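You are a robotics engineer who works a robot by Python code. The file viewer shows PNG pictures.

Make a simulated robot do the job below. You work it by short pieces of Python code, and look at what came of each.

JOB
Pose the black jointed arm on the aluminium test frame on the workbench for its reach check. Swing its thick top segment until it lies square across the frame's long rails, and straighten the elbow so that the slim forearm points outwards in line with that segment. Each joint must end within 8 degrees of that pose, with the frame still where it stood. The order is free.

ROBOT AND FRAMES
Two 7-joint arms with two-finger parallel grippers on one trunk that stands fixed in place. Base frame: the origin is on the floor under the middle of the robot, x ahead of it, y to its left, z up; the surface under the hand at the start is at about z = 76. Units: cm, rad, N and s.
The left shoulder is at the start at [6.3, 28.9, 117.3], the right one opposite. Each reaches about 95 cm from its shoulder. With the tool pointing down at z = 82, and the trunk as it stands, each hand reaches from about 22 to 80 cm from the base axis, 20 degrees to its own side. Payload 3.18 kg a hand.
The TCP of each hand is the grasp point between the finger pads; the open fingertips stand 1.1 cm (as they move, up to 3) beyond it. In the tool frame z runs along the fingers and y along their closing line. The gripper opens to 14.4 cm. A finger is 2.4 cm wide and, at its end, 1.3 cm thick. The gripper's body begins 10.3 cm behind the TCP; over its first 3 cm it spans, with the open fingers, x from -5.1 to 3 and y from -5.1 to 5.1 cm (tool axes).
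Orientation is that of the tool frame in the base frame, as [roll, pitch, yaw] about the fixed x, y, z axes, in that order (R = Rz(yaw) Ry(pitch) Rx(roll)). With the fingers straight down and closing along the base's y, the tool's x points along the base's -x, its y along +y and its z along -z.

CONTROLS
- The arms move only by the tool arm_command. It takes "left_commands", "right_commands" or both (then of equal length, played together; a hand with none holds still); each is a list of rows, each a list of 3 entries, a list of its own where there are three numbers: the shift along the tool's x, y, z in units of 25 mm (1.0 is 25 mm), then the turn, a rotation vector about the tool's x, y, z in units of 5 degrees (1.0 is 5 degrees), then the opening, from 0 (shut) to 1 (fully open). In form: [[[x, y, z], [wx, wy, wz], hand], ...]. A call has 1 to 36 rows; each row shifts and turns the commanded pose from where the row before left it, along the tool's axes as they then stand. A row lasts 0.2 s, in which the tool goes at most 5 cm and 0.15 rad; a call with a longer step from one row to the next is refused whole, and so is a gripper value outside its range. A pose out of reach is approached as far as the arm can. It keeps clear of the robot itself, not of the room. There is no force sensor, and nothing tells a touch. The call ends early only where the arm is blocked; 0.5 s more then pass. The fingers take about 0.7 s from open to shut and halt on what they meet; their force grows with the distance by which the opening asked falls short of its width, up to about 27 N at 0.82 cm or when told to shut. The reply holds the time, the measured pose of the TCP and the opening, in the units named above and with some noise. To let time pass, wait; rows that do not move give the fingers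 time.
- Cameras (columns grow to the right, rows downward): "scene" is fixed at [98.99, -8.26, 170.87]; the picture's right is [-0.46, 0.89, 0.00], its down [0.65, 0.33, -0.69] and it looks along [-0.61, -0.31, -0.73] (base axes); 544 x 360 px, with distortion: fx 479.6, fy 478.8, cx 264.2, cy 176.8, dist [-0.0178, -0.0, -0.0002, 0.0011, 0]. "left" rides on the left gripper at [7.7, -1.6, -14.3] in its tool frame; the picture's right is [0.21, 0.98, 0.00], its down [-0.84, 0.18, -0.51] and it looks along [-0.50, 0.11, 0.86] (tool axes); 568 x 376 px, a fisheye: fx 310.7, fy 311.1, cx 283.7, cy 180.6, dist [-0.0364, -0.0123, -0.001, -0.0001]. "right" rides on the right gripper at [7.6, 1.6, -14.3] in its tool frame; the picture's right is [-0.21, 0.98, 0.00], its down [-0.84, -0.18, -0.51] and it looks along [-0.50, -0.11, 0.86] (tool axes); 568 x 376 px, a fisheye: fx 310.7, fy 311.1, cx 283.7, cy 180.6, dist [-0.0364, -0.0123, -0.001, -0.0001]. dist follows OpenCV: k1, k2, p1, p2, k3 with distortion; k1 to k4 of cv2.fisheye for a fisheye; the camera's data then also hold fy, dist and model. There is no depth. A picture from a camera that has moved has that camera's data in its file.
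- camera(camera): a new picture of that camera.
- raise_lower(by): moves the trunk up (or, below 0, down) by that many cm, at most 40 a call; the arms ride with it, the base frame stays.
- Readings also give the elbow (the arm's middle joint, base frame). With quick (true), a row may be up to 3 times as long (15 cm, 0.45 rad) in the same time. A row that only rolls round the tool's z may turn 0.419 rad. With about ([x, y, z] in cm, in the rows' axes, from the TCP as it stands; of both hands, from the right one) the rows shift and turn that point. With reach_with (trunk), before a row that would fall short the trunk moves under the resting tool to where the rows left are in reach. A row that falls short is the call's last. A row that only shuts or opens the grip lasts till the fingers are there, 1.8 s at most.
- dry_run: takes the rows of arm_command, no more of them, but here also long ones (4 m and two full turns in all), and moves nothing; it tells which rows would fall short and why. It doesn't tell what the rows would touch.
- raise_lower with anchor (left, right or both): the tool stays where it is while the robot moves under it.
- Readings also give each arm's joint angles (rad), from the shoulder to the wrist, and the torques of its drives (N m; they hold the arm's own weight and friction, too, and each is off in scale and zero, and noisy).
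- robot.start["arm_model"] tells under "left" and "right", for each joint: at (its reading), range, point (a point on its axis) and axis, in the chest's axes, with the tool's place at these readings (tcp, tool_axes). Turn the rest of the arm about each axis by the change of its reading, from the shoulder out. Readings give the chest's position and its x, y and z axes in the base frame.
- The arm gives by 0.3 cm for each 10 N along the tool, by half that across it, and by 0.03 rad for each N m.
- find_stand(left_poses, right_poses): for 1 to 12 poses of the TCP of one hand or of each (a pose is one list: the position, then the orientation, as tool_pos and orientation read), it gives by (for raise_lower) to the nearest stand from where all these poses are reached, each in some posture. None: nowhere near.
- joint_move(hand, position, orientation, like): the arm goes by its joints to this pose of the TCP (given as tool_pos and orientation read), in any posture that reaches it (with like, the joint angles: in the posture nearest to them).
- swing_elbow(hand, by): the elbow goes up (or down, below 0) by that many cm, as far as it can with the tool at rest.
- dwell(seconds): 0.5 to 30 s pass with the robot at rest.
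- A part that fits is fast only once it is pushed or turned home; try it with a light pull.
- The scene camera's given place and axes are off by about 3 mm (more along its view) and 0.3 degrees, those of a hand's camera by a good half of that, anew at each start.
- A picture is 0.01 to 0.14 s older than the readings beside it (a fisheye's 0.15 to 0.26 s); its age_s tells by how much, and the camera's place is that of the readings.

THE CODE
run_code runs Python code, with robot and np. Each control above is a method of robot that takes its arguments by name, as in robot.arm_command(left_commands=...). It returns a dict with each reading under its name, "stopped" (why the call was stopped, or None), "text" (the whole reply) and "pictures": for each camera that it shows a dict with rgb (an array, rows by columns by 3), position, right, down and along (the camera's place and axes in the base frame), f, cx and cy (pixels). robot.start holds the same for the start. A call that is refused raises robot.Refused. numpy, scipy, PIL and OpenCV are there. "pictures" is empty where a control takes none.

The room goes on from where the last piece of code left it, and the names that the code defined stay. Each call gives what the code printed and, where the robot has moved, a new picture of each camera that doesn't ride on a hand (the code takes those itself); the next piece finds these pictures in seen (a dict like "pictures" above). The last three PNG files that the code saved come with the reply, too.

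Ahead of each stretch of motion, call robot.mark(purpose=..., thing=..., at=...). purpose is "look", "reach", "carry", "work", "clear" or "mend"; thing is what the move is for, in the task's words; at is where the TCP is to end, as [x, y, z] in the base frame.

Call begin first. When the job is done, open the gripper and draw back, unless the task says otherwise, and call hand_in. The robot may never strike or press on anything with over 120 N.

Request:
begin()

```text
The code runs in /workdir/runs/start0.
time: 0.0
left_tool_pos: [49.5, -0.16, 110.1]
left_orientation: [-3.141, -0.001, -3.14]
left_gripper_width: 14.4
left_joint angles: [2.009, 0.171, -1.555, 1.522, -1.89, 2.049, -2.457]
left_joint torques: [21.43, 2.63, 9.82, -3.91, -0.07, -0.08, -0.15]
left_elbow: [39.94, 32.19, 131.05]
right_tool_pos: [19.68, -69.62, 108.6]
right_orientation: [3.141, -0.001, -3.14]
right_gripper_width: 14.37
right_joint angles: [1.918, 0.29, 1.232, 1.899, 0.497, 2.119, 0.152]
right_joint torques: [15.35, -5.54, -9.71, -2.18, -0.08, -0.05, -0.2]
right_elbow: [38.69, -41.99, 127.96]
trunk travel left (down, up): [-25.4, 11.6]
chest position: [4.21, -0.02, 117.38]
chest axes: [[0.9982, -0.0004, -0.0603], [0.0004, 1.0, 0.0], [0.0603, 0.0, 0.9982]]
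at 0 s; pictures: scene
```

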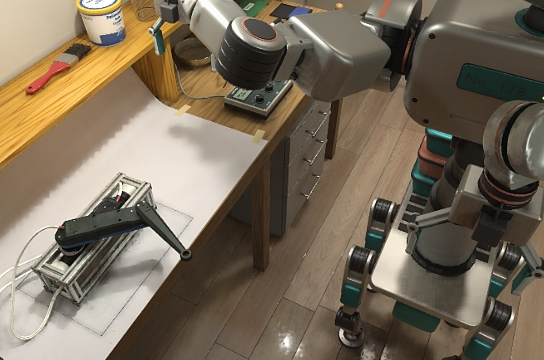

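```python
from PIL import Image
import cv2
print(robot.start.keys())
print(robot.start['arm_model'])
P={}
for c in ['scene','left','right']:
    r=robot.camera(camera=c)
    p=r['pictures'][c]; P[c]=p
    print(c,{k:v for k,v in p.items() if k!='rgb'})
im=Image.fromarray(P['scene']['rgb'])
im.crop((0,150,230,360)).resize((1150,1050),Image.BICUBIC).save('s.png')
Image.fromarray(P['left']['rgb']).resize((1136,752),Image.BICUBIC).save('l.png')
Image.fromarray(P['right']['rgb']).resize((1136,752),Image.BICUBIC).save('r.png')
```

```text
dict_keys(['stopped', 'text', 'time', 'left_tool_pos', 'left_orientation', 'left_gripper_width', 'left_joint angles', 'left_joint torques', 'left_elbow', 'right_tool_pos', 'right_orientation', 'right_gripper_width', 'right_joint angles', 'right_joint torques', 'right_elbow', 'trunk travel left (down, up)', 'chest position', 'chest axes', 'pictures', 'arm_model'])
{'left': {'at': [2.0094, 0.17034, -1.55456, 1.52158, -1.88967, 2.04937, -2.45673], 'range': [[-1.15192, 2.96706], [-0.40143, 2.56563], [-2.56563, 2.56563], [0.03491, 2.51327], [-2.86234, 2.86234], [-2.86234, 2.86234], [-3.00197, 3.00197]], 'point': [[2.0, 21.56, 0.0], [2.0, 28.86, 0.0], [11.74, 30.71, 4.57], [34.94, 31.95, 15.51], [39.75, 22.14, 17.95], [44.1, -0.16, 20.4], [44.43, -0.16, 14.91]], 'axis': [[0.0, -1.0, 0.0], [-0.4247, 0.0, 0.9054], [-0.8922, -0.1696, -0.4185], [0.4271, -0.016, -0.9041], [-0.1904, 0.9758, -0.1072], [0.5157, 0.6716, 0.532], [-0.0603, 0.0004, 0.9982]], 'slides': [False, False, False, False, False, False, False], 'tcp': [45.61, -0.17, -4.65], 'tool_axes': [[-0.9982, -0.0014, -0.0603], [-0.0014, 1.0, -0.0005], [0.0603, -0.0004, -0.9982]]}, 'right': {'at': [1.91881, 0.2906, 1.23255, 1.89927, 0.49707, 2.11953, 0.15167], 'range': [[-1.15192, 2.96706], [-0.40143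, 2.56563], [-2.56563, 2.56563], [0.03491, 2.51327], [-2.86234, 2.86234], [-2.86234, 2.86234], [-3.00197, 3.00197]], 'point': [[2.0, -21.57, 0.0], [2.0, -28.86, 0.0], [11.84, -31.99, 3.57], [33.64, -42.11, 12.58], [29.07, -52.08, 14.87], [14.49, -69.51, 17.22], [14.83, -69.51, 11.73]], 'axis': [[0.0, -1.0, 0.0], [0.341, 0.0, -0.9401], [0.9007, -0.2865, 0.3267], [0.2323, -0.3179, -0.9192], [-0.6381, -0.7631, 0.1027], [0.1608, -0.856, -0.4913], [0.0604, 0.0, -0.9982]], 'slides': [False, False, False, False, False, False, False], 'tcp': [16.01, -69.52, -7.84], 'tool_axes': [[-0.9982, 0.0, -0.0604], [0.0, 1.0, 0.0], [0.0604, 0.0, -0.9982]]}}
scene {'position': array([ 98.99,  -8.26, 170.87]), 'right': array([-0.4551,  0.8905,  0.    ]), 'down': array([ 0.6478,  0.3311, -0.6861]), 'along': array([-0.6109, -0.3122, -0.7275]), 'f': 479.6, 'cx': 264.2, 'cy': 176.8, 'fy': 478.8, 'dist': array([-0.0178, -0.    , -0.0002,  0.0011,  0.    ]), 'model': 'radial', 'age_s': 0.045}
left {'position': array([ 41.78,  -1.82, 124.38]), 'right': array([-0.2108,  0.9776, -0.0018]), 'down': array([0.8419, 0.1825, 0.5079]), 'along': array([ 0.4968,  0.1056, -0.8614]), 'f': 310.7, 'cx': 283.7, 'cy': 180.6, 'fy': 311.1, 'dist': array([-0.0364, -0.0123, -0.001 , -0.0001]), 'model': 'fisheye', 'age_s': 0.203}
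right {'position': array([ 12.13, -67.93, 122.85]), 'right': array([2.083e-01, 9.781e-01, 3.000e-04]), 'down': array([ 0.8427, -0.1797,  0.5076]), 'along': array([ 0.4965, -0.1054, -0.8616]), 'f': 310.7, 'cx': 283.7, 'cy': 180.6, 'fy': 311.1, 'dist': array([-0.0364, -0.0123, -0.001 , -0.0001]), 'model': 'fisheye', 'age_s': 0.237}
at 0 s; pictures: s.png, l.png, r.png
```

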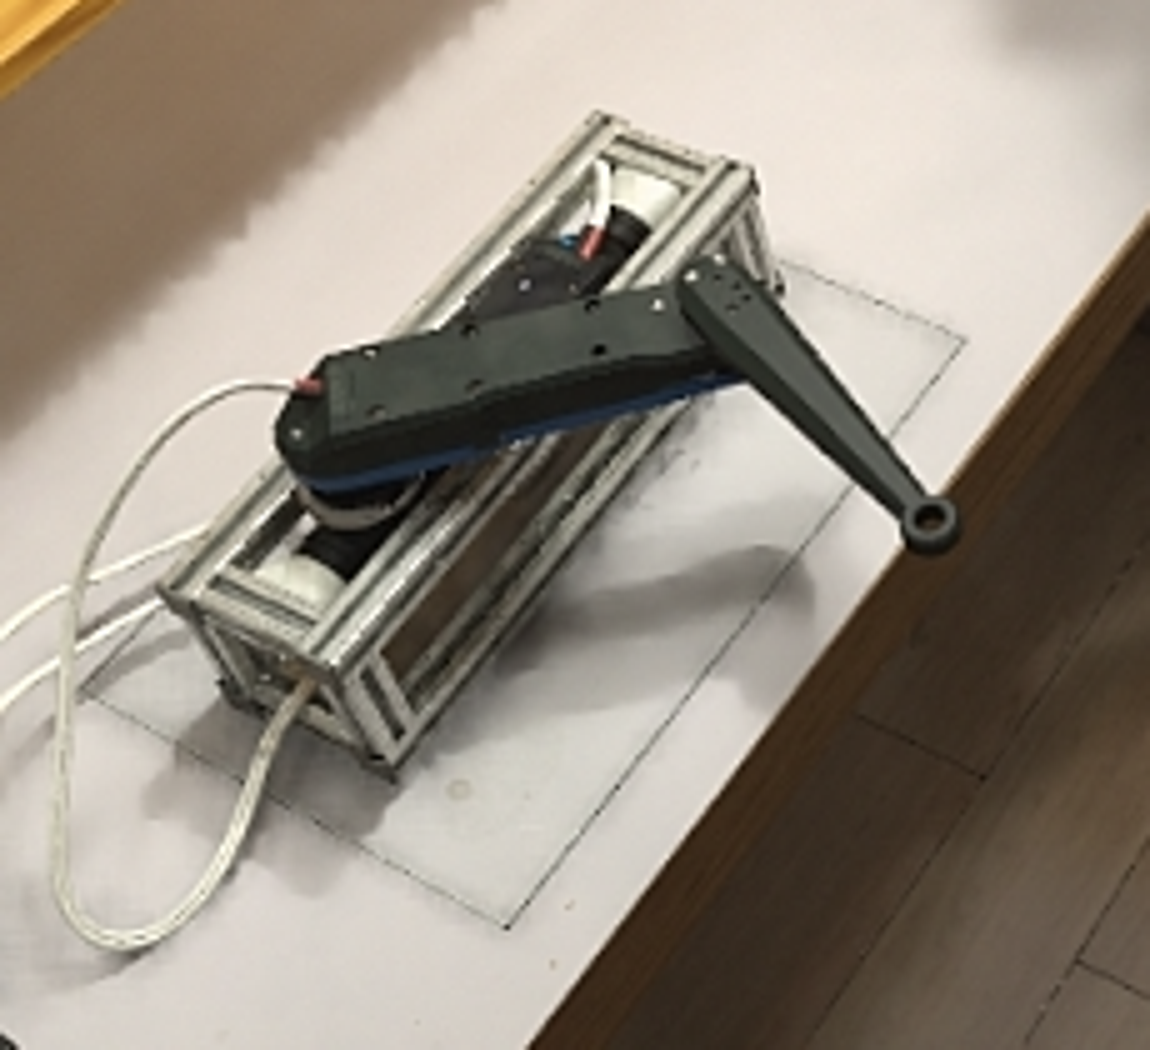

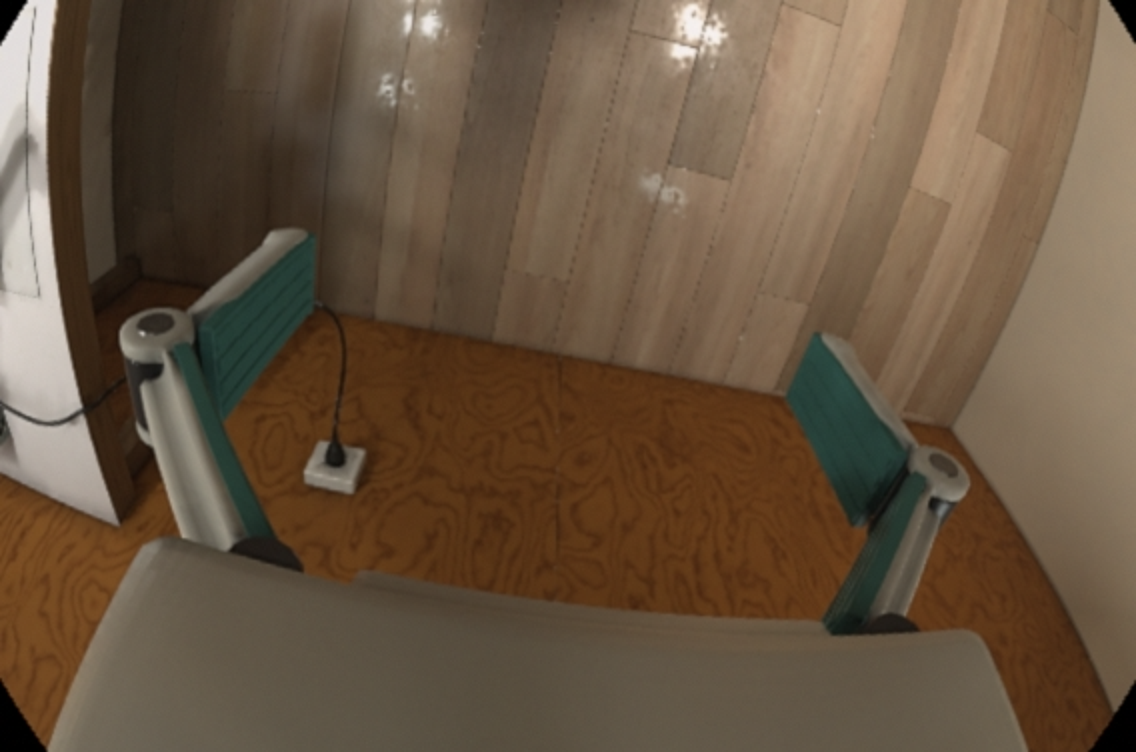

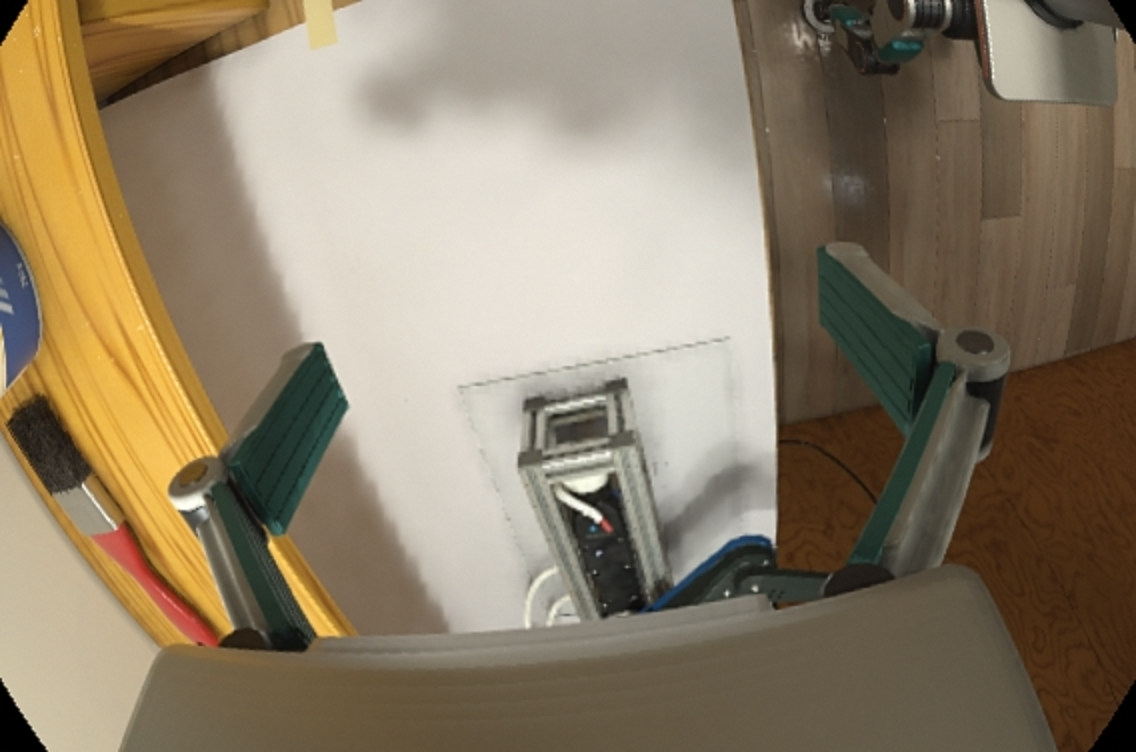

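```python
from scipy.spatial.transform import Rotation as Rot
def KK(p): return np.array([[p['f'],0,p['cx']],[0,p['fy'],p['cy']],[0,0,1.]])
def ray(p,u,v):
    pt=np.array([[[u,v]]],float)
    if p['model']=='fisheye': n=cv2.fisheye.undistortPoints(pt,KK(p),np.array(p['dist'],float))[0,0]
    else: n=cv2.undistortPoints(pt,KK(p),np.array(p['dist'],float))[0,0]
    d=n[0]*p['right']+n[1]*p['down']+p['along']
    return np.array(p['position']),d/np.linalg.norm(d)
def onz(p,u,v,z):
    o,d=ray(p,u,v); return o+d*(z-o[2])/d[2]
def proj(p,X):
    X=np.atleast_2d(np.array(X,float))-p['position']
    C=np.stack([X@p['right'],X@p['down'],X@p['along']],1)
    if p['model']=='fisheye': q=cv2.fisheye.projectPoints(C[None],np.zeros(3),np.zeros(3),KK(p),np.array(p['dist'],float))[0][0]
    else: q=cv2.projectPoints(C,np.zeros(3),np.zeros(3),KK(p),np.array(p['dist'],float))[0][:,0]
    return q
def tri(obs):
    A=np.zeros((3,3));b=np.zeros(3);rs=[]
    for p,u,v in obs:
        o,d=ray(p,u,v);M=np.eye(3)-np.outer(d,d);A+=M;b+=M@o;rs.append((o,M))
    X=np.linalg.solve(A,b)
    return X.round(2),[round(float(np.linalg.norm(M@(X-o))),2) for o,M in rs]
S=P['scene'];Rr=P['right']
def sc(X,Y): return (S,(X+.5)/5-.5,150+(Y+.5)/5-.5)
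def rc(X,Y): return (Rr,(X+.5)/2-.5,(Y+.5)/2-.5)
print('plate',tri([sc(965,341),rc(729,338)]))
print('top -y',tri([sc(598,113),rc(520,458)]))
print('top +y',tri([sc(750,168),rc(636,436)]))
print('red',tri([sc(590,250),rc(608,528)]))
for n,xy in dict(plateA=(965,341),plateB=(507,928),plateC=(80,695),footA=(390,780),footB=(783,292)).items(): print(n,onz(*sc(*xy),76.3))
def crop(p,box,k,name):
    Image.fromarray(p['rgb']).crop(box).resize(((box[2]-box[0])*k,(box[3]-box[1])*k),Image.LANCZOS).save(name)
crop(Rr,(230,170,430,330),6,'r.png')
crop(S,(40,180,200,280),8,'s.png')
```

```text
plate (array([ 39.93, -59.05,  75.44]), [0.21, 0.21])
top -y (array([ 41.83, -78.1 ,  84.88]), [0.02, 0.02])
top +y (array([ 41.51, -68.88,  85.05]), [0.07, 0.07])
red (array([ 49.81, -72.23,  85.95]), [0.32, 0.32])
plateA [ 40.37507492 -58.40239142  76.3       ]
plateB [ 75.26426336 -58.41838014  76.3       ]
plateC [ 75.50248899 -82.68263699  76.3       ]
footA [ 72.30150464 -67.41426196  76.3       ]
footB [ 41.93183546 -68.44350991  76.3       ]
at 0 s; pictures: r.png, s.png
```

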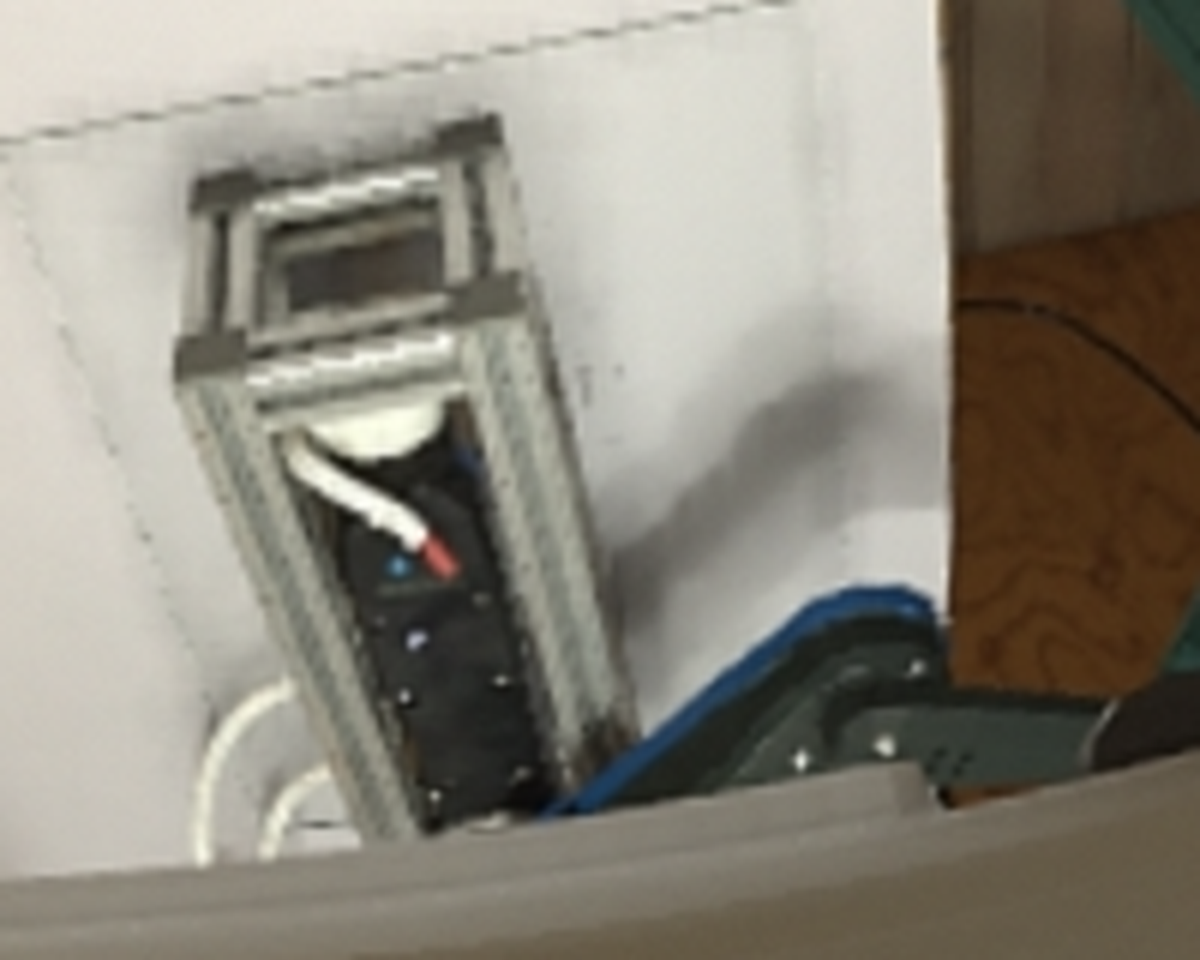

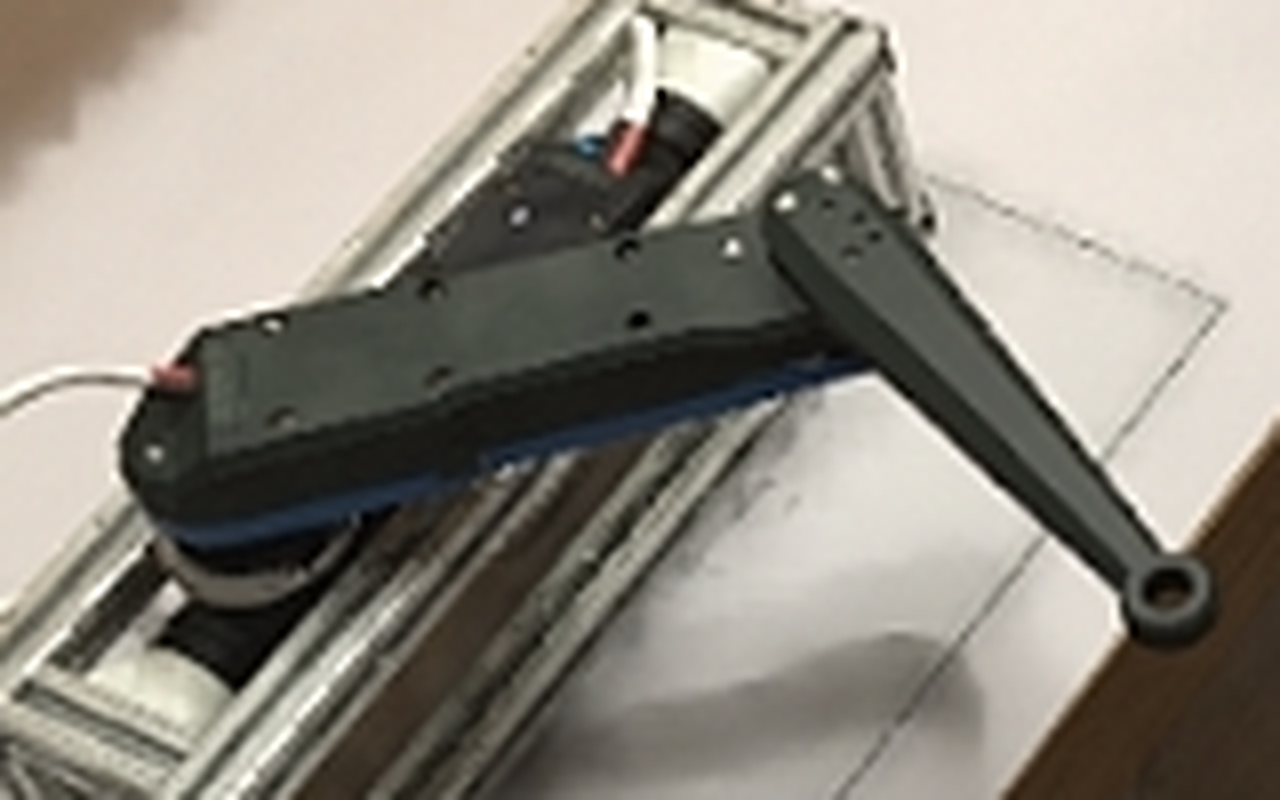

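```python
def s8(X,Y): return (S,40+(X+.5)/8-.5,180+(Y+.5)/8-.5)
def r6(X,Y): return (Rr,230+(X+.5)/6-.5,170+(Y+.5)/6-.5)
print('screw',tri([s8(733,245),r6(802,760)]))
print('screw f',tri([s8(787,202),r6(885,745)]))
print('screw f2',tri([s8(829,175),r6(918,665)]))
print('holes',tri([s8(850,228),r6(945,765)]))
print('screw in',tri([s8(519,215),r6(417,638)]))
print('blue',tri([s8(590,145),r6(400,567)]))
print('red',tri([s8(620,172),r6(450,576)]))
for z in (85,):
  for n,xy in dict(a=(598,113),b=(750,168),c=(335,668),d=(162,588)).items(): print(n,onz(*sc(*xy),z))
for z in (92,94,96):
  print(z)
  for n,xy in dict(ring=(1170,585),holes=(850,228),s1=(272,325),s2=(283,418),s3=(430,288),s4=(440,378),s5=(627,248),s6=(638,320),s7=(733,245),rear=(154,453)).items(): print(' ',n,onz(*s8(*xy),z).round(1))
```

```text
screw (array([ 54.23, -63.3 ,  91.75]), [0.25, 0.25])
screw f (array([ 53.02, -61.56,  93.  ]), [0.21, 0.21])
screw f2 (array([ 51.19, -60.98,  92.32]), [0.8, 0.8])
holes (array([ 53.4 , -59.64,  93.56]), [0.24, 0.24])
screw in (array([ 52.81, -73.61,  85.89]), [0.27, 0.27])
blue (array([ 49.74, -73.54,  85.85]), [0.28, 0.28])
red (array([ 50.24, -72.12,  85.96]), [0.38, 0.38])
a [ 41.91414654 -77.98016223  85.        ]
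b [ 41.49303241 -68.9809964   85.        ]
c [ 71.92011901 -67.45737019  85.        ]
d [ 72.36348005 -76.65767481  85.        ]
92
  ring [ 58.1 -46.5  92. ]
  holes [ 52.4 -60.4  92. ]
  s1 [ 62.  -71.9  92. ]
  s2 [ 64.2 -69.6  92. ]
  s3 [ 59.2 -69.1  92. ]
  s4 [ 61.4 -66.8  92. ]
  s5 [ 55.7 -65.3  92. ]
  s6 [ 57.5 -63.5  92. ]
  s7 [ 54.3 -62.8  92. ]
  rear [ 66.6 -71.7  92. ]
94
  ring [ 59.1 -45.5  94. ]
  holes [ 53.6 -59.1  94. ]
  s1 [ 63.  -70.3  94. ]
  s2 [ 65.1 -68.   94. ]
  s3 [ 60.2 -67.5  94. ]
  s4 [ 62.3 -65.3  94. ]
  s5 [ 56.8 -63.8  94. ]
  s6 [ 58.6 -62.1  94. ]
  s7 [ 55.5 -61.5  94. ]
  rear [ 67.4 -70.1  94. ]
96
  ring [ 60.2 -44.6  96. ]
  holes [ 54.8 -57.8  96. ]
  s1 [ 63.9 -68.7  96. ]
  s2 [ 66.  -66.5  96. ]
  s3 [ 61.2 -66.   96. ]
  s4 [ 63.3 -63.9  96. ]
  s5 [ 57.9 -62.4  96. ]
  s6 [ 59.6 -60.7  96. ]
  s7 [ 56.6 -60.1  96. ]
  rear [ 68.2 -68.5  96. ]
at 0 s; pictures: none, as the robot has not moved
```

```python
def Rdown(a):  # tool x at heading a (deg), fingers down
    a=np.radians(a); x=np.array([np.cos(a),np.sin(a),0]); z=np.array([0,0,-1.]); return np.stack([x,np.cross(z,x),z],1)
def u(a): return np.array([np.cos(np.radians(a)),np.sin(np.radians(a))])
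def rows_from(p0,R0,poses):
    rows=[];p=np.array(p0,float);R=R0
    for q,Q,g in poses:
        d=R.T@(np.array(q)-p)/2.5; w=np.degrees(Rot.from_matrix(R.T@Q).as_rotvec())/5
        rows.append([[float(x) for x in d],[float(x) for x in w],float(g)]); p=np.array(q,float);R=Q
    return rows
def ease(n): 
    t=np.arange(1,n+1)/n; return 0.5-0.5*np.cos(np.pi*t)
cp=np.array(robot.start['right_tool_pos'],float); cR=Rot.from_euler('xyz',robot.start['right_orientation']).as_matrix()
print(cp,cR.round(3))
for head in (68,248):
    tgt=np.array([56,-53,104.]);n=22
    poses=[(cp+(tgt-cp)*s,Rdown(180+(head-180)*s),1+(0.5-1)*s) for s in ease(n)]
    poses+=[(np.array([56,-53,93.5]),Rdown(head),.5),(np.array([64.9,-47.7,93.5]),Rdown(head+25),.5),(np.array([64.9,-47.7,106]),Rdown(head+25),.5)]
    print(head,robot.dry_run(right_commands=rows_from(cp,cR,poses))['text'])
```

```text
[ 19.68 -69.62 108.6 ] [[-1.    -0.002 -0.001]
 [-0.002  1.     0.001]
 [ 0.001  0.001 -1.   ]]
68 right hand would fall short: row 23, 24 (row 23: the arm would meet the robot's body; short by 2.8 cm and 0.0 rad; another posture of the arm reaches the last pose; with reach_with the robot looks for a place from which the rows are in reach)
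248 right hand would fall short: row 23 (row 23: the arm would meet the robot's body; short by 1.9 cm and 0.0 rad; another posture of the arm reaches the last pose; with reach_with the robot looks for a place from which the rows are in reach)
at 0 s; pictures: scene
```

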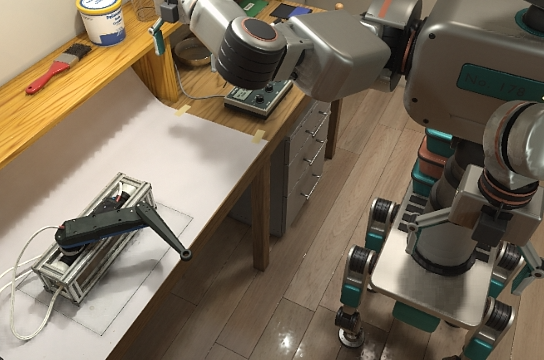

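```python
def eul(R): return [float(x) for x in Rot.from_matrix(R).as_euler('xyz')]
for head in (68,248):
    tgt=np.array([56,-53,104.]);n=18
    poses=[(cp+(tgt-cp)*s,Rdown(180+(head-180)*s),1+(0.5-1)*s) for s in ease(n)]
    poses+=[(np.array([56,-53,z]),Rdown(head),.5) for z in (102,100,98,96,94.5,93.5)]
    poses+=[(np.array([56,-53,93.5])+s*np.array([8.9,5.3,0]),Rdown(head+25*s),.5) for s in np.linspace(0,1,7)[1:]]
    poses+=[(np.array([64.9,-47.7,z]),Rdown(head+25),.5) for z in (97,101,105)]
    print(head,robot.dry_run(right_commands=rows_from(cp,cR,poses))['text'])
    print(robot.find_stand(right_poses=[[56,-53,104]+eul(Rdown(head)),[56,-53,93.5]+eul(Rdown(head)),[64.9,-47.7,93.5]+eul(Rdown(head+25)),[64.9,-47.7,105]+eul(Rdown(head+25))]))
```

```text
68 right hand would fall short: row 23, 24, 25, 26, 27, 28, 29, 30 (row 23: the arm would meet the robot's body; short by 1.7 cm and 0.0 rad; another posture of the arm reaches the last pose; with reach_with the robot looks for a place from which the rows are in reach)
{'stopped': None, 'text': 'by: -10.0', 'by': -10.0, 'pictures': {}}
248 right hand would fall short: row 23 (row 23: the arm would meet the robot's body; short by 0.6 cm and 0.0 rad; another posture of the arm reaches the last pose; with reach_with the robot looks for a place from which the rows are in reach)
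{'stopped': None, 'text': 'by: -20.0', 'by': -20.0, 'pictures': {}}
at 0 s; pictures: scene
```

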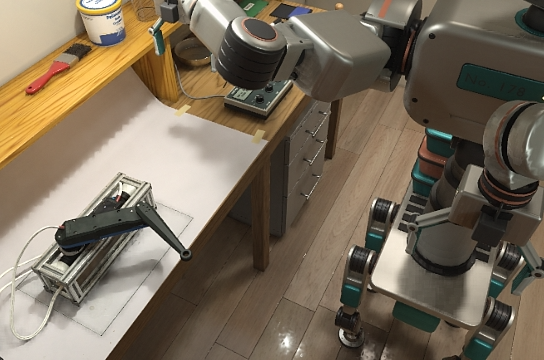

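```python
from scipy.optimize import least_squares
M=robot.start['arm_model']['right']
C0=np.array(robot.start['chest position']);CA=np.array(robot.start['chest axes']).T
def fk(q,dz=0):
    T=np.eye(4);pts=[]
    for i in range(7):
        a=np.array(M['axis'][i]);a/=np.linalg.norm(a);p=np.array(M['point'][i])
        pts.append(T[:3,:3]@p+T[:3,3])
        R=Rot.from_rotvec(a*(q[i]-M['at'][i])).as_matrix();A=np.eye(4);A[:3,:3]=R;A[:3,3]=p-R@p;T=T@A
    tcp=T[:3,:3]@np.array(M['tcp'])+T[:3,3];R=T[:3,:3]@np.array(M['tool_axes']).T
    c=C0+[0,0,dz]
    return CA@tcp+c,CA@R,np.array([CA@p+c for p in pts])
print(fk(M['at']))
lo,hi=np.array(M['range']).T
def ik(p,R,q0,dz=0,fix=None):
    def f(q):
        a,B,_=fk(q,dz);r=list((a-p)/10)+list(Rot.from_matrix(B@R.T).as_rotvec())
        if fix is not None:r.append(q[fix[0]]-fix[1])
        return np.r_[r,0.002*(q-q0)]
    s=least_squares(f,np.clip(q0,lo+1e-3,hi-1e-3),bounds=(lo,hi));return s.x,np.linalg.norm(s.fun[:6])
for p,h in (([56,-53,104],68),([56,-53,93.5],68),([64.9,-47.7,93.5],93)):
    print(p,h);q=np.array(M['at'])
    for q3 in (1.23,0.8,0.4,0,-0.4,-0.8,-1.2,-1.6):
        q,e=ik(np.array(p),Rdown(h),q,0,(2,q3));print('  ',q.round(2),round(e,3),fk(q)[2][3].round(1))
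```

```text
(array([ 19.690622, -69.546404, 108.588709]), array([[-1.00004536e+00,  4.00000000e-04,  9.98200000e-05],
       [ 3.99280000e-04,  1.00000000e+00, -2.41600000e-05],
       [-9.98200000e-05,  0.00000000e+00, -1.00004536e+00]]), array([[  6.197772, -21.5908  , 117.2594  ],
       [  6.194856, -28.8808  , 117.2594  ],
       [ 16.231163, -32.014736, 120.229622],
       [ 38.531178, -42.143456, 127.908864],
       [ 34.103503, -52.111628, 130.470313],
       [ 19.68448 , -69.535796, 133.695257],
       [ 19.692821, -69.535932, 128.194637]]))
[56, -53, 104] 68
   [ 1.63 -0.21  1.23  1.45  0.67  2.46  2.92] 0.0 [ 42.4 -24.1 118.1]
   [ 1.4  -0.17  0.9   1.52  0.57  2.86  2.61] 0.114 [ 41.9 -25.3 110.7]
   [ 1.22 -0.16  0.66  1.64  0.68  2.86  2.67] 0.31 [ 40.4 -25.1 105.1]
   [ 1.05 -0.1   0.44  1.73  0.8   2.86  2.77] 0.503 [ 38.2 -26.5  99.7]
   [0.89 0.01 0.22 1.83 0.94 2.86 2.93] 0.696 [ 35.2 -30.   95. ]
   [0.79 0.14 0.05 1.89 1.05 2.86 3.  ] 0.86 [ 32.5 -34.1  92.4]
   [ 0.73  0.26 -0.11  1.9   1.1   2.86  3.  ] 1.019 [ 30.6 -38.   91.6]
   [ 0.71  0.44 -0.29  1.91  1.22  2.86  3.  ] 1.222 [ 28.7 -43.4  92.5]
[56, -53, 93.5] 68
   [ 1.41 -0.22  1.22  1.51  0.95  2.35  3.  ] 0.012 [ 41.7 -23.8 110.3]
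   [ 1.15 -0.13  0.86  1.55  0.83  2.86  2.71] 0.069 [ 39.4 -26.7 102.3]
   [ 0.97 -0.09  0.61  1.66  0.98  2.86  2.84] 0.266 [ 36.5 -27.4  96.9]
   [0.79 0.02 0.37 1.77 1.17 2.86 3.  ] 0.455 [ 32.5 -30.6  92. ]
   [0.7  0.11 0.2  1.8  1.24 2.86 3.  ] 0.607 [ 30.2 -33.6  90.1]
   [0.64 0.22 0.04 1.81 1.3  2.86 3.  ] 0.777 [ 28.4 -37.1  89.4]
   [ 0.62  0.38 -0.15  1.81  1.42  2.86  3.  ] 0.98 [ 26.9 -41.9  90.1]
   [ 1.59  0.38 -1.25  0.03  2.86  2.86  3.  ] 0.742 [ 41.1 -39.6 116.7]
[64.9, -47.7, 93.5] 93
   [ 1.47 -0.22  1.23  1.18  1.04  2.23  2.96] 0.0 [ 42.  -23.7 112.3]
   [ 1.25 -0.09  0.8   1.18  1.1   2.72  2.72] 0.0 [ 40.9 -27.8 105.8]
   [ 1.1  -0.02  0.5   1.28  1.22  2.86  2.73] 0.151 [ 38.9 -29.8 101.1]
   [0.92 0.35 0.08 1.4  2.04 2.86 3.  ] 0.339 [ 34.1 -41.5  97.3]
   [ 1.42  0.4  -0.36  0.46  2.33  2.86  3.  ] 0.339 [ 40.  -42.1 113. ]
   [ 1.46  0.45 -0.71  0.47  2.65  2.86  3.  ] 0.395 [ 39.7 -43.  113.9]
   [ 1.54  0.43 -1.03  0.39  2.86  2.86  3.  ] 0.482 [ 40.4 -41.7 115.7]
   [ 1.58  0.34 -1.24  0.3   2.86  2.86  3.  ] 0.585 [ 41.5 -38.3 116.3]
at 0 s; pictures: none, as the robot has not moved
```

```python
for h0 in (68,248):
  for p,h in (([56,-53,104],h0),([56,-53,93.5],h0),([64.9,-47.7,93.5],h0+25)):
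    print(p,h);q=np.array(M['at'])
    for q3 in (1.0,1.23,1.5,1.8,2.1,2.4):
        q,e=ik(np.array(p),Rdown(h),q,0,(2,q3));print('  ',q.round(2),round(e,3),fk(q)[2][3].round(1))
rng=np.random.default_rng(0)
for h in (68,248):
    print('random',h);sol=[]
    for k in range(40):
        q,e=ik(np.array([56,-53,93.5]),Rdown(h),rng.uniform(lo,hi))
        if e<0.005: sol.append(q)
    for q in sorted(sol,key=lambda q:q[2]):print('  ',q.round(2),fk(q)[2][3].round(1))
```

```text
[56, -53, 104] 68
   [ 1.48 -0.15  1.01  1.46  0.51  2.86  2.59] 0.016 [ 42.4 -25.9 113.4]
   [ 1.63 -0.21  1.23  1.45  0.67  2.46  2.92] 0.0 [ 42.4 -24.1 118.1]
   [ 1.78 -0.22  1.45  1.44  0.67  2.24  3.  ] 0.081 [ 42.  -24.1 123.1]
   [ 1.94 -0.19  1.67  1.46  0.67  2.05  3.  ] 0.213 [ 40.9 -25.2 128.1]
   [ 2.13 -0.15  1.9   1.54  0.71  1.77  3.  ] 0.345 [ 38.7 -26.3 133.7]
   [ 2.36 -0.12  2.15  1.75  0.88  1.32  3.  ] 0.483 [ 34.4 -27.3 140.4]
[56, -53, 93.5] 68
   [ 1.25 -0.15  1.    1.51  0.87  2.71  2.8 ] 0.0 [ 40.6 -26.1 105.4]
   [ 1.41 -0.22  1.22  1.51  0.95  2.35  3.  ] 0.012 [ 41.7 -23.8 110.3]
   [ 1.57 -0.23  1.45  1.51  0.95  2.15  3.  ] 0.113 [ 42.3 -23.7 115.4]
   [ 1.77 -0.22  1.71  1.57  0.97  1.87  3.  ] 0.221 [ 42.1 -24.  121.7]
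   [ 1.99 -0.18  1.99  1.68  1.04  1.51  3.  ] 0.323 [ 40.7 -25.1 128.7]
   [ 2.24 -0.09  2.28  1.85  1.2   1.02  3.  ] 0.419 [ 37.2 -27.9 136.5]
[64.9, -47.7, 93.5] 93
   [ 1.35 -0.17  1.    1.18  1.09  2.47  2.85] 0.0 [ 41.5 -25.5 108.6]
   [ 1.47 -0.22  1.23  1.18  1.04  2.23  2.96] 0.0 [ 42.  -23.7 112.3]
   [ 1.6  -0.25  1.48  1.19  0.98  2.03  3.  ] 0.051 [ 42.3 -23.  116.6]
   [ 1.76 -0.24  1.75  1.24  0.92  1.81  3.  ] 0.139 [ 42.1 -23.3 121.4]
   [ 1.93 -0.2   2.02  1.32  0.88  1.56  3.  ] 0.229 [ 41.3 -24.5 126.5]
   [ 2.1  -0.12  2.28  1.43  0.87  1.27  3.  ] 0.323 [ 39.7 -26.9 131.8]
[56, -53, 104] 248
   [ 1.48 -0.15  1.01  1.46  0.5   2.86 -0.55] 0.016 [ 42.4 -25.9 113.4]
   [ 1.63 -0.21  1.23  1.45  0.67  2.46 -0.23] 0.0 [ 42.4 -24.1 118.1]
   [ 1.81 -0.25  1.5   1.45  0.68  2.11  0.01] 0.0 [ 41.6 -22.9 124.1]
   [ 2.03 -0.23  1.8   1.45  0.61  1.8   0.23] 0.0 [ 39.8 -23.4 130.5]
   [ 2.23 -0.15  2.1   1.45  0.45  1.54  0.47] 0.0 [ 37.2 -26.  136.4]
   [ 2.41 -0.01  2.4   1.45  0.19  1.33  0.75] 0.0 [ 33.7 -30.8 141.2]
[56, -53, 93.5] 248
   [ 1.25 -0.15  1.    1.51  0.86  2.71 -0.35] 0.0 [ 40.6 -26.  105.3]
   [ 1.41 -0.23  1.23  1.51  0.95  2.33 -0.12] 0.0 [ 41.7 -23.6 110.4]
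   [ 1.61 -0.27  1.5   1.51  0.94  2.    0.05] 0.0 [ 42.1 -22.3 116.6]
   [ 1.83 -0.25  1.8   1.51  0.86  1.69  0.22] 0.0 [ 41.7 -22.8 123.5]
   [ 2.04 -0.17  2.1   1.51  0.71  1.39  0.42] 0.0 [ 40.2 -25.5 130.1]
   [ 2.23 -0.01  2.4   1.51  0.45  1.13  0.69] 0.0 [ 37.6 -30.5 135.8]
[64.9, -47.7, 93.5] 273
   [ 1.35 -0.17  1.    1.18  1.09  2.47 -0.29] 0.0 [ 41.5 -25.5 108.6]
   [ 1.47 -0.22  1.23  1.18  1.04  2.23 -0.18] 0.0 [ 42.  -23.7 112.3]
   [ 1.61 -0.25  1.5   1.18  0.95  1.99 -0.06] 0.0 [ 42.2 -22.8 116.9]
   [ 1.78 -0.24  1.8   1.18  0.82  1.75  0.07] 0.0 [ 42.  -23.2 122. ]
   [ 1.94 -0.18  2.1   1.18  0.65  1.52  0.23] 0.0 [ 41.2 -25.1 126.9]
   [ 2.08 -0.07  2.4   1.18  0.4   1.33  0.42] 0.0 [ 40.  -28.6 131.1]
random 68
   [ 2.32  0.99 -2.57  1.51  2.39 -1.46  2.63] [ 24.3 -58.5 128.7]
   [ 2.24  1.05 -2.42  1.51 -1.7   1.54 -1.35] [ 23.9 -59.4 126.7]
   [ 2.04  1.12 -2.11  1.51 -1.9   1.71 -1.39] [ 23.4 -60.6 123.1]
   [ 1.82  1.16 -1.79  1.51  2.23 -1.85  2.88] [ 23.3 -61.1 119.8]
   [ 1.53  1.16 -1.39  1.51  2.2  -2.03  2.97] [ 23.3 -61.1 116. ]
   [ 1.44  1.16 -1.28  1.51 -2.36  2.08 -1.56] [ 23.4 -61.  114.9]
   [ 1.43  1.15 -1.25  1.51  2.19 -2.1   3.  ] [ 23.4 -61.  114.7]
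   [ 1.43  1.15 -1.25  1.51  2.19 -2.1   3.  ] [ 23.4 -61.  114.7]
   [ 1.28  1.13 -1.05  1.51 -2.51  2.2  -1.64] [ 23.7 -60.6 112.6]
   [ 1.27  1.13 -1.03  1.51 -2.52  2.21 -1.65] [ 23.7 -60.6 112.4]
   [ 1.17  1.09 -0.88  1.51 -2.65  2.31 -1.72] [ 24.  -60.1 110.7]
   [ 1.17  1.09 -0.87  1.51 -2.65  2.32 -1.73] [ 24.  -60.1 110.6]
   [-0.66  2.5   0.03  1.51 -0.93  1.07 -1.49] [ 27.8 -50.7 137. ]
   [-0.73  2.26  0.35  1.51  2.5  -1.31  2.51] [ 25.2 -56.3 132.1]
   [-0.75  2.23  0.42  1.51 -1.44  1.35 -1.35] [ 24.9 -57.  131.1]
   [-0.81  2.16  0.55  1.51 -1.56  1.44 -1.35] [ 24.4 -58.2 129.2]
   [ 1.21 -0.12  0.94  1.51  0.79  2.86  2.68] [ 40.2 -26.9 104.1]
   [ 1.39 -0.22  1.2   1.51  0.95  2.37  3.  ] [ 41.6 -23.8 109.7]
   [ 1.39 -0.22  1.2   1.51  0.95  2.37  3.  ] [ 41.6 -23.8 109.7]
   [ 1.65 -0.27  1.57  1.51 -0.97 -1.93  1.34] [ 42.1 -22.2 118.1]
   [ 1.72 -0.27  1.65  1.51  0.9   1.84 -3.  ] [ 42.  -22.3 120.1]
   [ 1.72 -0.27  1.65  1.51  0.9   1.84 -3.  ] [ 42.  -22.3 120.1]
   [ 1.79 -0.26  1.75  1.51 -1.2  -1.73  1.26] [ 41.8 -22.6 122.4]
   [ 1.98 -0.2   2.02  1.51  0.76  1.47 -2.78] [ 40.7 -24.6 128.5]
   [ 2.02 -0.18  2.07  1.51 -1.6  -1.42  1.21] [ 40.4 -25.1 129.5]
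   [ 2.05 -0.16  2.12  1.51  0.69  1.37 -2.7 ] [ 40.1 -25.8 130.7]
   [ 2.29  0.06  2.51  1.51 -2.26 -1.06  1.38] [ 36.4 -32.9 137.4]
   [ 2.32  0.1   2.57  1.51  0.22  1.02 -2.26] [ 35.7 -34.4 138.1]
random 248
   [ 2.32  0.99 -2.57  1.51 -1.59  1.46  1.8 ] [ 24.3 -58.5 128.7]
   [ 2.21  1.06 -2.37  1.51  2.33 -1.57 -0.43] [ 23.8 -59.7 126.1]
   [ 2.15  1.09 -2.28  1.51 -1.8   1.62  1.78] [ 23.6 -60.1 125. ]
   [ 1.95  1.15 -1.97  1.51 -1.98  1.77  1.73] [ 23.3 -60.9 121.6]
   [ 1.75  1.17 -1.7   1.51 -2.13  1.89  1.69] [ 23.3 -61.1 119. ]
   [ 1.69  1.17 -1.62  1.51 -2.17  1.93  1.67] [ 23.3 -61.2 118.2]
   [ 1.57  1.17 -1.44  1.51  2.2  -2.   -0.19] [ 23.3 -61.2 116.5]
   [ 1.46  1.16 -1.3   1.51 -2.35  2.07  1.59] [ 23.4 -61.  115.1]
   [ 0.98  0.98 -0.55  1.51  2.24 -2.61  0.15] [ 25.  -58.3 106.4]
   [ 0.92  0.91 -0.4   1.51  2.35 -2.86  0.33] [ 25.7 -56.8 104.1]
   [-0.66  2.57 -0.05  1.51 -0.79  1.02  1.58] [ 28.7 -48.8 138. ]
   [-0.66  2.57 -0.05  1.51 -0.79  1.02  1.59] [ 28.7 -48.8 138. ]
   [-0.66  2.5   0.03  1.51 -0.93  1.07  1.65] [ 27.8 -50.7 137. ]
   [-0.67  2.46  0.08  1.51 -1.    1.1   1.68] [ 27.4 -51.7 136.4]
   [-0.73  2.25  0.36  1.51  2.49 -1.31 -0.62] [ 25.2 -56.4 132. ]
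   [-0.79  2.18  0.5   1.51  2.42 -1.41 -0.54] [ 24.5 -57.9 129.9]
   [-0.86  2.12  0.65  1.51  2.36 -1.5  -0.47] [ 24.  -59.  127.7]
   [ 1.21 -0.12  0.94  1.51  0.24 -2.86 -1.01] [ 40.2 -26.9 104.1]
   [ 1.62 -0.27  1.51  1.51  0.93  1.99  0.06] [ 42.1 -22.3 116.9]
   [ 1.75 -0.26  1.69  1.51  0.89  1.8   0.16] [ 42.  -22.4 121. ]
   [ 1.78 -0.26  1.73  1.51  0.88  1.76  0.18] [ 41.9 -22.5 121.9]
   [ 2.02 -0.18  2.07  1.51  0.73  1.42  0.4 ] [ 40.4 -25.1 129.5]
   [ 2.16 -0.07  2.3   1.51  0.56  1.22  0.58] [ 38.7 -28.5 134. ]
   [ 2.18 -0.06  2.33  1.51  0.53  1.19  0.61] [ 38.4 -29.  134.6]
at 0 s; pictures: none, as the robot has not moved
```

```python
def campose(p,R):
    R0=Rot.from_euler('xyz',robot.start['right_orientation']).as_matrix();p0=np.array(robot.start['right_tool_pos'])
    D=R@R0.T;c=dict(Rr)
    c['position']=p+D@(Rr['position']-p0)
    for k in('right','down','along'):c[k]=D@Rr[k]
    return c
pts=[[66,-72,92],[53.4,-59.5,93.5],[58.9,-45.7,93.5],[72.4,-76.7,85],[71.9,-67.5,85],[41.9,-78,85],[41.5,-69,85]]
for p,h in (([42,-61,108],205),([46,-60,108],205),([46,-60,108],195),([48,-58,107],210)):
    print(p,h,proj(campose(np.array(p,float),Rdown(h)),pts).round(0).tolist())
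    q=np.array(M['at'])
    for q3 in (1.23,1.6,1.9,2.2):
        q,e=ik(np.array(p),Rdown(h),q,0,(2,q3));print('  ',q.round(2),round(e,3),fk(q)[2][3].round(1))
```

```text
[42, -61, 108] 205 [[169.0, 247.0], [273.0, 198.0], [368.0, 251.0], [155.0, 240.0], [206.0, 250.0], [152.0, 57.0], [219.0, 63.0]]
   [ 1.73 -0.07  1.23  1.71  0.48  2.44  0.08] 0.0 [ 42.4 -29.2 121.8]
   [ 2.08 -0.13  1.6   1.71  0.54  1.87  0.54] 0.0 [ 39.2 -27.4 132.9]
   [ 2.36 -0.08  1.9   1.71  0.41  1.52  0.86] 0.0 [ 34.2 -29.1 140.7]
   [2.63 0.07 2.2  1.71 0.12 1.26 1.24] 0.0 [ 27.2 -33.9 146.7]
[46, -60, 108] 205 [[161.0, 224.0], [272.0, 165.0], [373.0, 226.0], [149.0, 221.0], [202.0, 231.0], [149.0, 26.0], [217.0, 30.0]]
   [ 1.72 -0.09  1.23  1.62  0.5   2.47  0.19] 0.0 [ 42.5 -28.5 121.5]
   [ 2.04 -0.14  1.6   1.62  0.55  1.93  0.61] 0.0 [ 39.8 -26.9 131.5]
   [ 2.29 -0.09  1.9   1.62  0.43  1.6   0.9 ] 0.0 [ 35.7 -28.4 138.9]
   [2.54 0.04 2.2  1.62 0.18 1.34 1.24] 0.0 [ 29.9 -32.7 144.8]
[46, -60, 108] 195 [[187.0, 240.0], [284.0, 166.0], [396.0, 212.0], [176.0, 239.0], [229.0, 241.0], [143.0, 50.0], [210.0, 42.0]]
   [ 1.72 -0.09  1.23  1.62  0.5   2.47  0.36] 0.0 [ 42.5 -28.5 121.5]
   [ 2.03 -0.14  1.6   1.62  0.55  1.93  0.79] 0.0 [ 39.8 -26.9 131.5]
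   [ 2.29 -0.09  1.9   1.62  0.43  1.6   1.08] 0.0 [ 35.7 -28.4 138.9]
   [2.54 0.04 2.2  1.61 0.18 1.34 1.41] 0.0 [ 29.9 -32.7 144.8]
[48, -58, 107] 210 [[134.0, 203.0], [251.0, 146.0], [355.0, 222.0], [123.0, 201.0], [176.0, 215.0], [141.0, -2.0], [209.0, 5.0]]
   [ 1.69 -0.14  1.23  1.61  0.53  2.47  0.16] 0.0 [ 42.5 -26.8 120.5]
   [ 2.   -0.19  1.6   1.61  0.58  1.95  0.56] 0.0 [ 40.2 -25.2 130.2]
   [ 2.24 -0.14  1.9   1.61  0.47  1.62  0.83] 0.0 [ 36.6 -26.7 137.4]
   [ 2.48 -0.02  2.2   1.61  0.25  1.36  1.15] 0.0 [ 31.6 -30.8 143.5]
at 0 s; pictures: none, as the robot has not moved
```

```python
robot.mark(purpose="reach",thing="slim forearm of the black jointed arm",at=[56,-53,93.5])
q,e=ik(np.array([46,-60,108.]),Rdown(197),np.array([2.29,-0.09,1.9,1.62,0.43,1.6,1.08]),0,(2,1.95))
print(q.round(2),[fk(np.array(M['at'])+(q-M['at'])*s)[0].round(1).tolist() for s in (.25,.5,.75)])
r=robot.joint_move(hand="right",position=[46,-60,108],orientation=eul(Rdown(197)),like=[float(x) for x in q])
print(r['text'])
H1=robot.camera(camera='right')['pictures']['right']
crop(H1,(0,0,568,376),2,'r.png')
crop(H1,(150,110,430,300),5,'r2.png')
```

```text
[ 2.33 -0.08  1.95  1.62  0.4   1.55  1.09] [[25.0, -67.9, 106.4], [31.2, -66.0, 105.6], [38.3, -63.5, 106.0]]
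Traceback (most recent call last):
  File "code9", line 5, in <module>
    r=robot.joint_move(hand="right",position=[46,-60,108],orientation=eul(Rdown(197)),like=[float(x) for x in q])
Refused: it found no way there; nothing moved
at 0 s; pictures: scene
```

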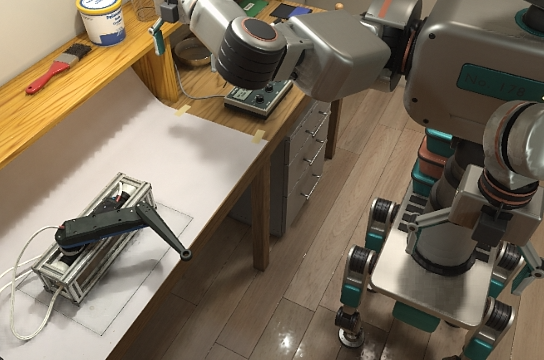

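```python
def Rlean(a,t): # lean t deg: wrist moves toward tool +x
    return Rdown(a)@Rot.from_euler('y',-t,degrees=True).as_matrix()
print(Rlean(248,20).round(2))
def test(head,lean,g,zend=93.5):
    g=np.array(g,float);mid=np.array([46,-60,108.])
    poses=[(cp+(mid-cp)*s,Rdown(180+17*s),1) for s in np.linspace(0,1,8)[1:]]
    pre=np.r_[g,102.]
    poses+=[(mid+(pre-mid)*s,Rlean(197+(head-197)*s,lean*s),.5) for s in np.linspace(0,1,9)[1:]]
    poses+=[(np.r_[g,z],Rlean(head,lean),.5) for z in np.linspace(102,zend,7)[1:]]
    poses+=[(np.r_[g,zend]+s*np.array([8.9,5.3,0]),Rlean(head+25*s,lean),.5) for s in np.linspace(0,1,9)[1:]]
    poses+=[(np.r_[g+[8.9,5.3],z],Rlean(head+25,lean),.5) for z in (97,101,105)]
    print(head,lean,g,zend,robot.dry_run(right_commands=rows_from(cp,cR,poses))['text'])
for lean in (-15,0,10,20,30):
    test(248,lean,[56,-53]); 
test(248,0,[56,-53],90);test(248,15,[56,-53],90)
test(248,0,[56,-55]);test(248,0,[57,-51])
```

```text
[[-0.35 -0.93  0.13]
 [-0.87  0.37  0.32]
 [-0.34  0.   -0.94]]
248 -15 [ 56. -53.] 93.5 right hand would fall short: row 14, 15, 17, 18, 19, 20, 21, 22 (row 14: the arm would meet the robot's body; short by 0.6 cm and 0.035 rad; another posture of the arm reaches the last pose; with reach_with the robot looks for a place from which the rows are in reach)
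248 0 [ 56. -53.] 93.5 right hand would fall short: row 21 (row 21: the arm would meet the robot's body; short by 0.7 cm and 0.0 rad; another posture of the arm reaches the last pose; with reach_with the robot looks for a place from which the rows are in reach)
248 10 [ 56. -53.] 93.5 every row is in reach
248 20 [ 56. -53.] 93.5 every row is in reach
248 30 [ 56. -53.] 93.5 every row is in reach
248 0 [ 56. -53.] 90 right hand would fall short: row 19, 21, 22, 23, 24, 25, 26, 27, 28, 29, 30, 31, 32 (row 19: the arm would meet the robot's body; short by 0.6 cm and 0.0 rad; another posture of the arm reaches the last pose; with reach_with the robot looks for a place from which the rows are in reach)
248 15 [ 56. -53.] 90 every row is in reach
248 0 [ 56. -55.] 93.5 every row is in reach
248 0 [ 57. -51.] 93.5 right hand would fall short: row 18, 19, 20, 21 (row 18: the arm would meet the robot's body; short by 0.6 cm and 0.0 rad; another posture of the arm reaches the last pose; with reach_with the robot looks for a place from which the rows are in reach)
at 0 s; pictures: scene
```

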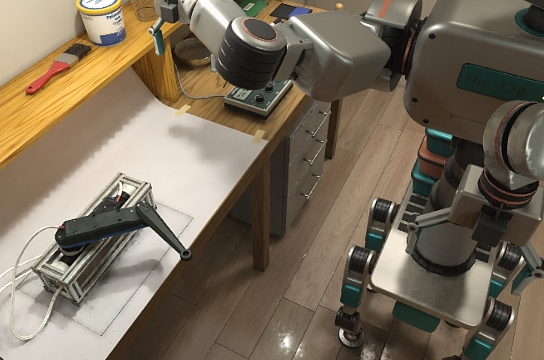

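```python
def go(poses,**kw):
    global cp,cR,last
    r=robot.arm_command(right_commands=rows_from(cp,cR,poses),**kw); last=r
    cp=np.array(poses[-1][0],float);cR=poses[-1][1]
    Rm=Rot.from_euler('xyz',r['right_orientation']).as_matrix()
    print('stopped',r['stopped'],'t',r['time'],'pos',r['right_tool_pos'],'err',(np.array(r['right_tool_pos'])-cp).round(2),'rot err',np.degrees(Rot.from_matrix(Rm@cR.T).as_rotvec()).round(2),'w',r['right_gripper_width'])
    print('q',r['right_joint angles'],'tau',r['right_joint torques'],'elbow',r['right_elbow'])
    return r
robot.mark(purpose="reach",thing="slim forearm of the black jointed arm",at=[56,-53,93.5])
mid=np.array([46,-60,108.])
go([(cp+(mid-cp)*s,Rdown(180+17*s),1) for s in ease(11)])
H1=robot.camera(camera='right')['pictures']['right']
crop(H1,(0,0,568,376),2,'r.png')
crop(H1,(150,110,430,300),5,'r2.png')
```

```text
stopped None t 2.9 pos [46.18, -59.91, 108.04] err [0.18 0.09 0.04] rot err [ 0.15 -0.19 -0.06] w 14.37
q [1.768, -0.105, 1.286, 1.609, 0.529, 2.372, 0.408] tau [22.8, -1.79, -9.59, -0.43, 0.01, -0.03, -0.18] elbow [42.32, -28.09, 122.97]
at 3 s; pictures: scene, r.png, r2.png
```

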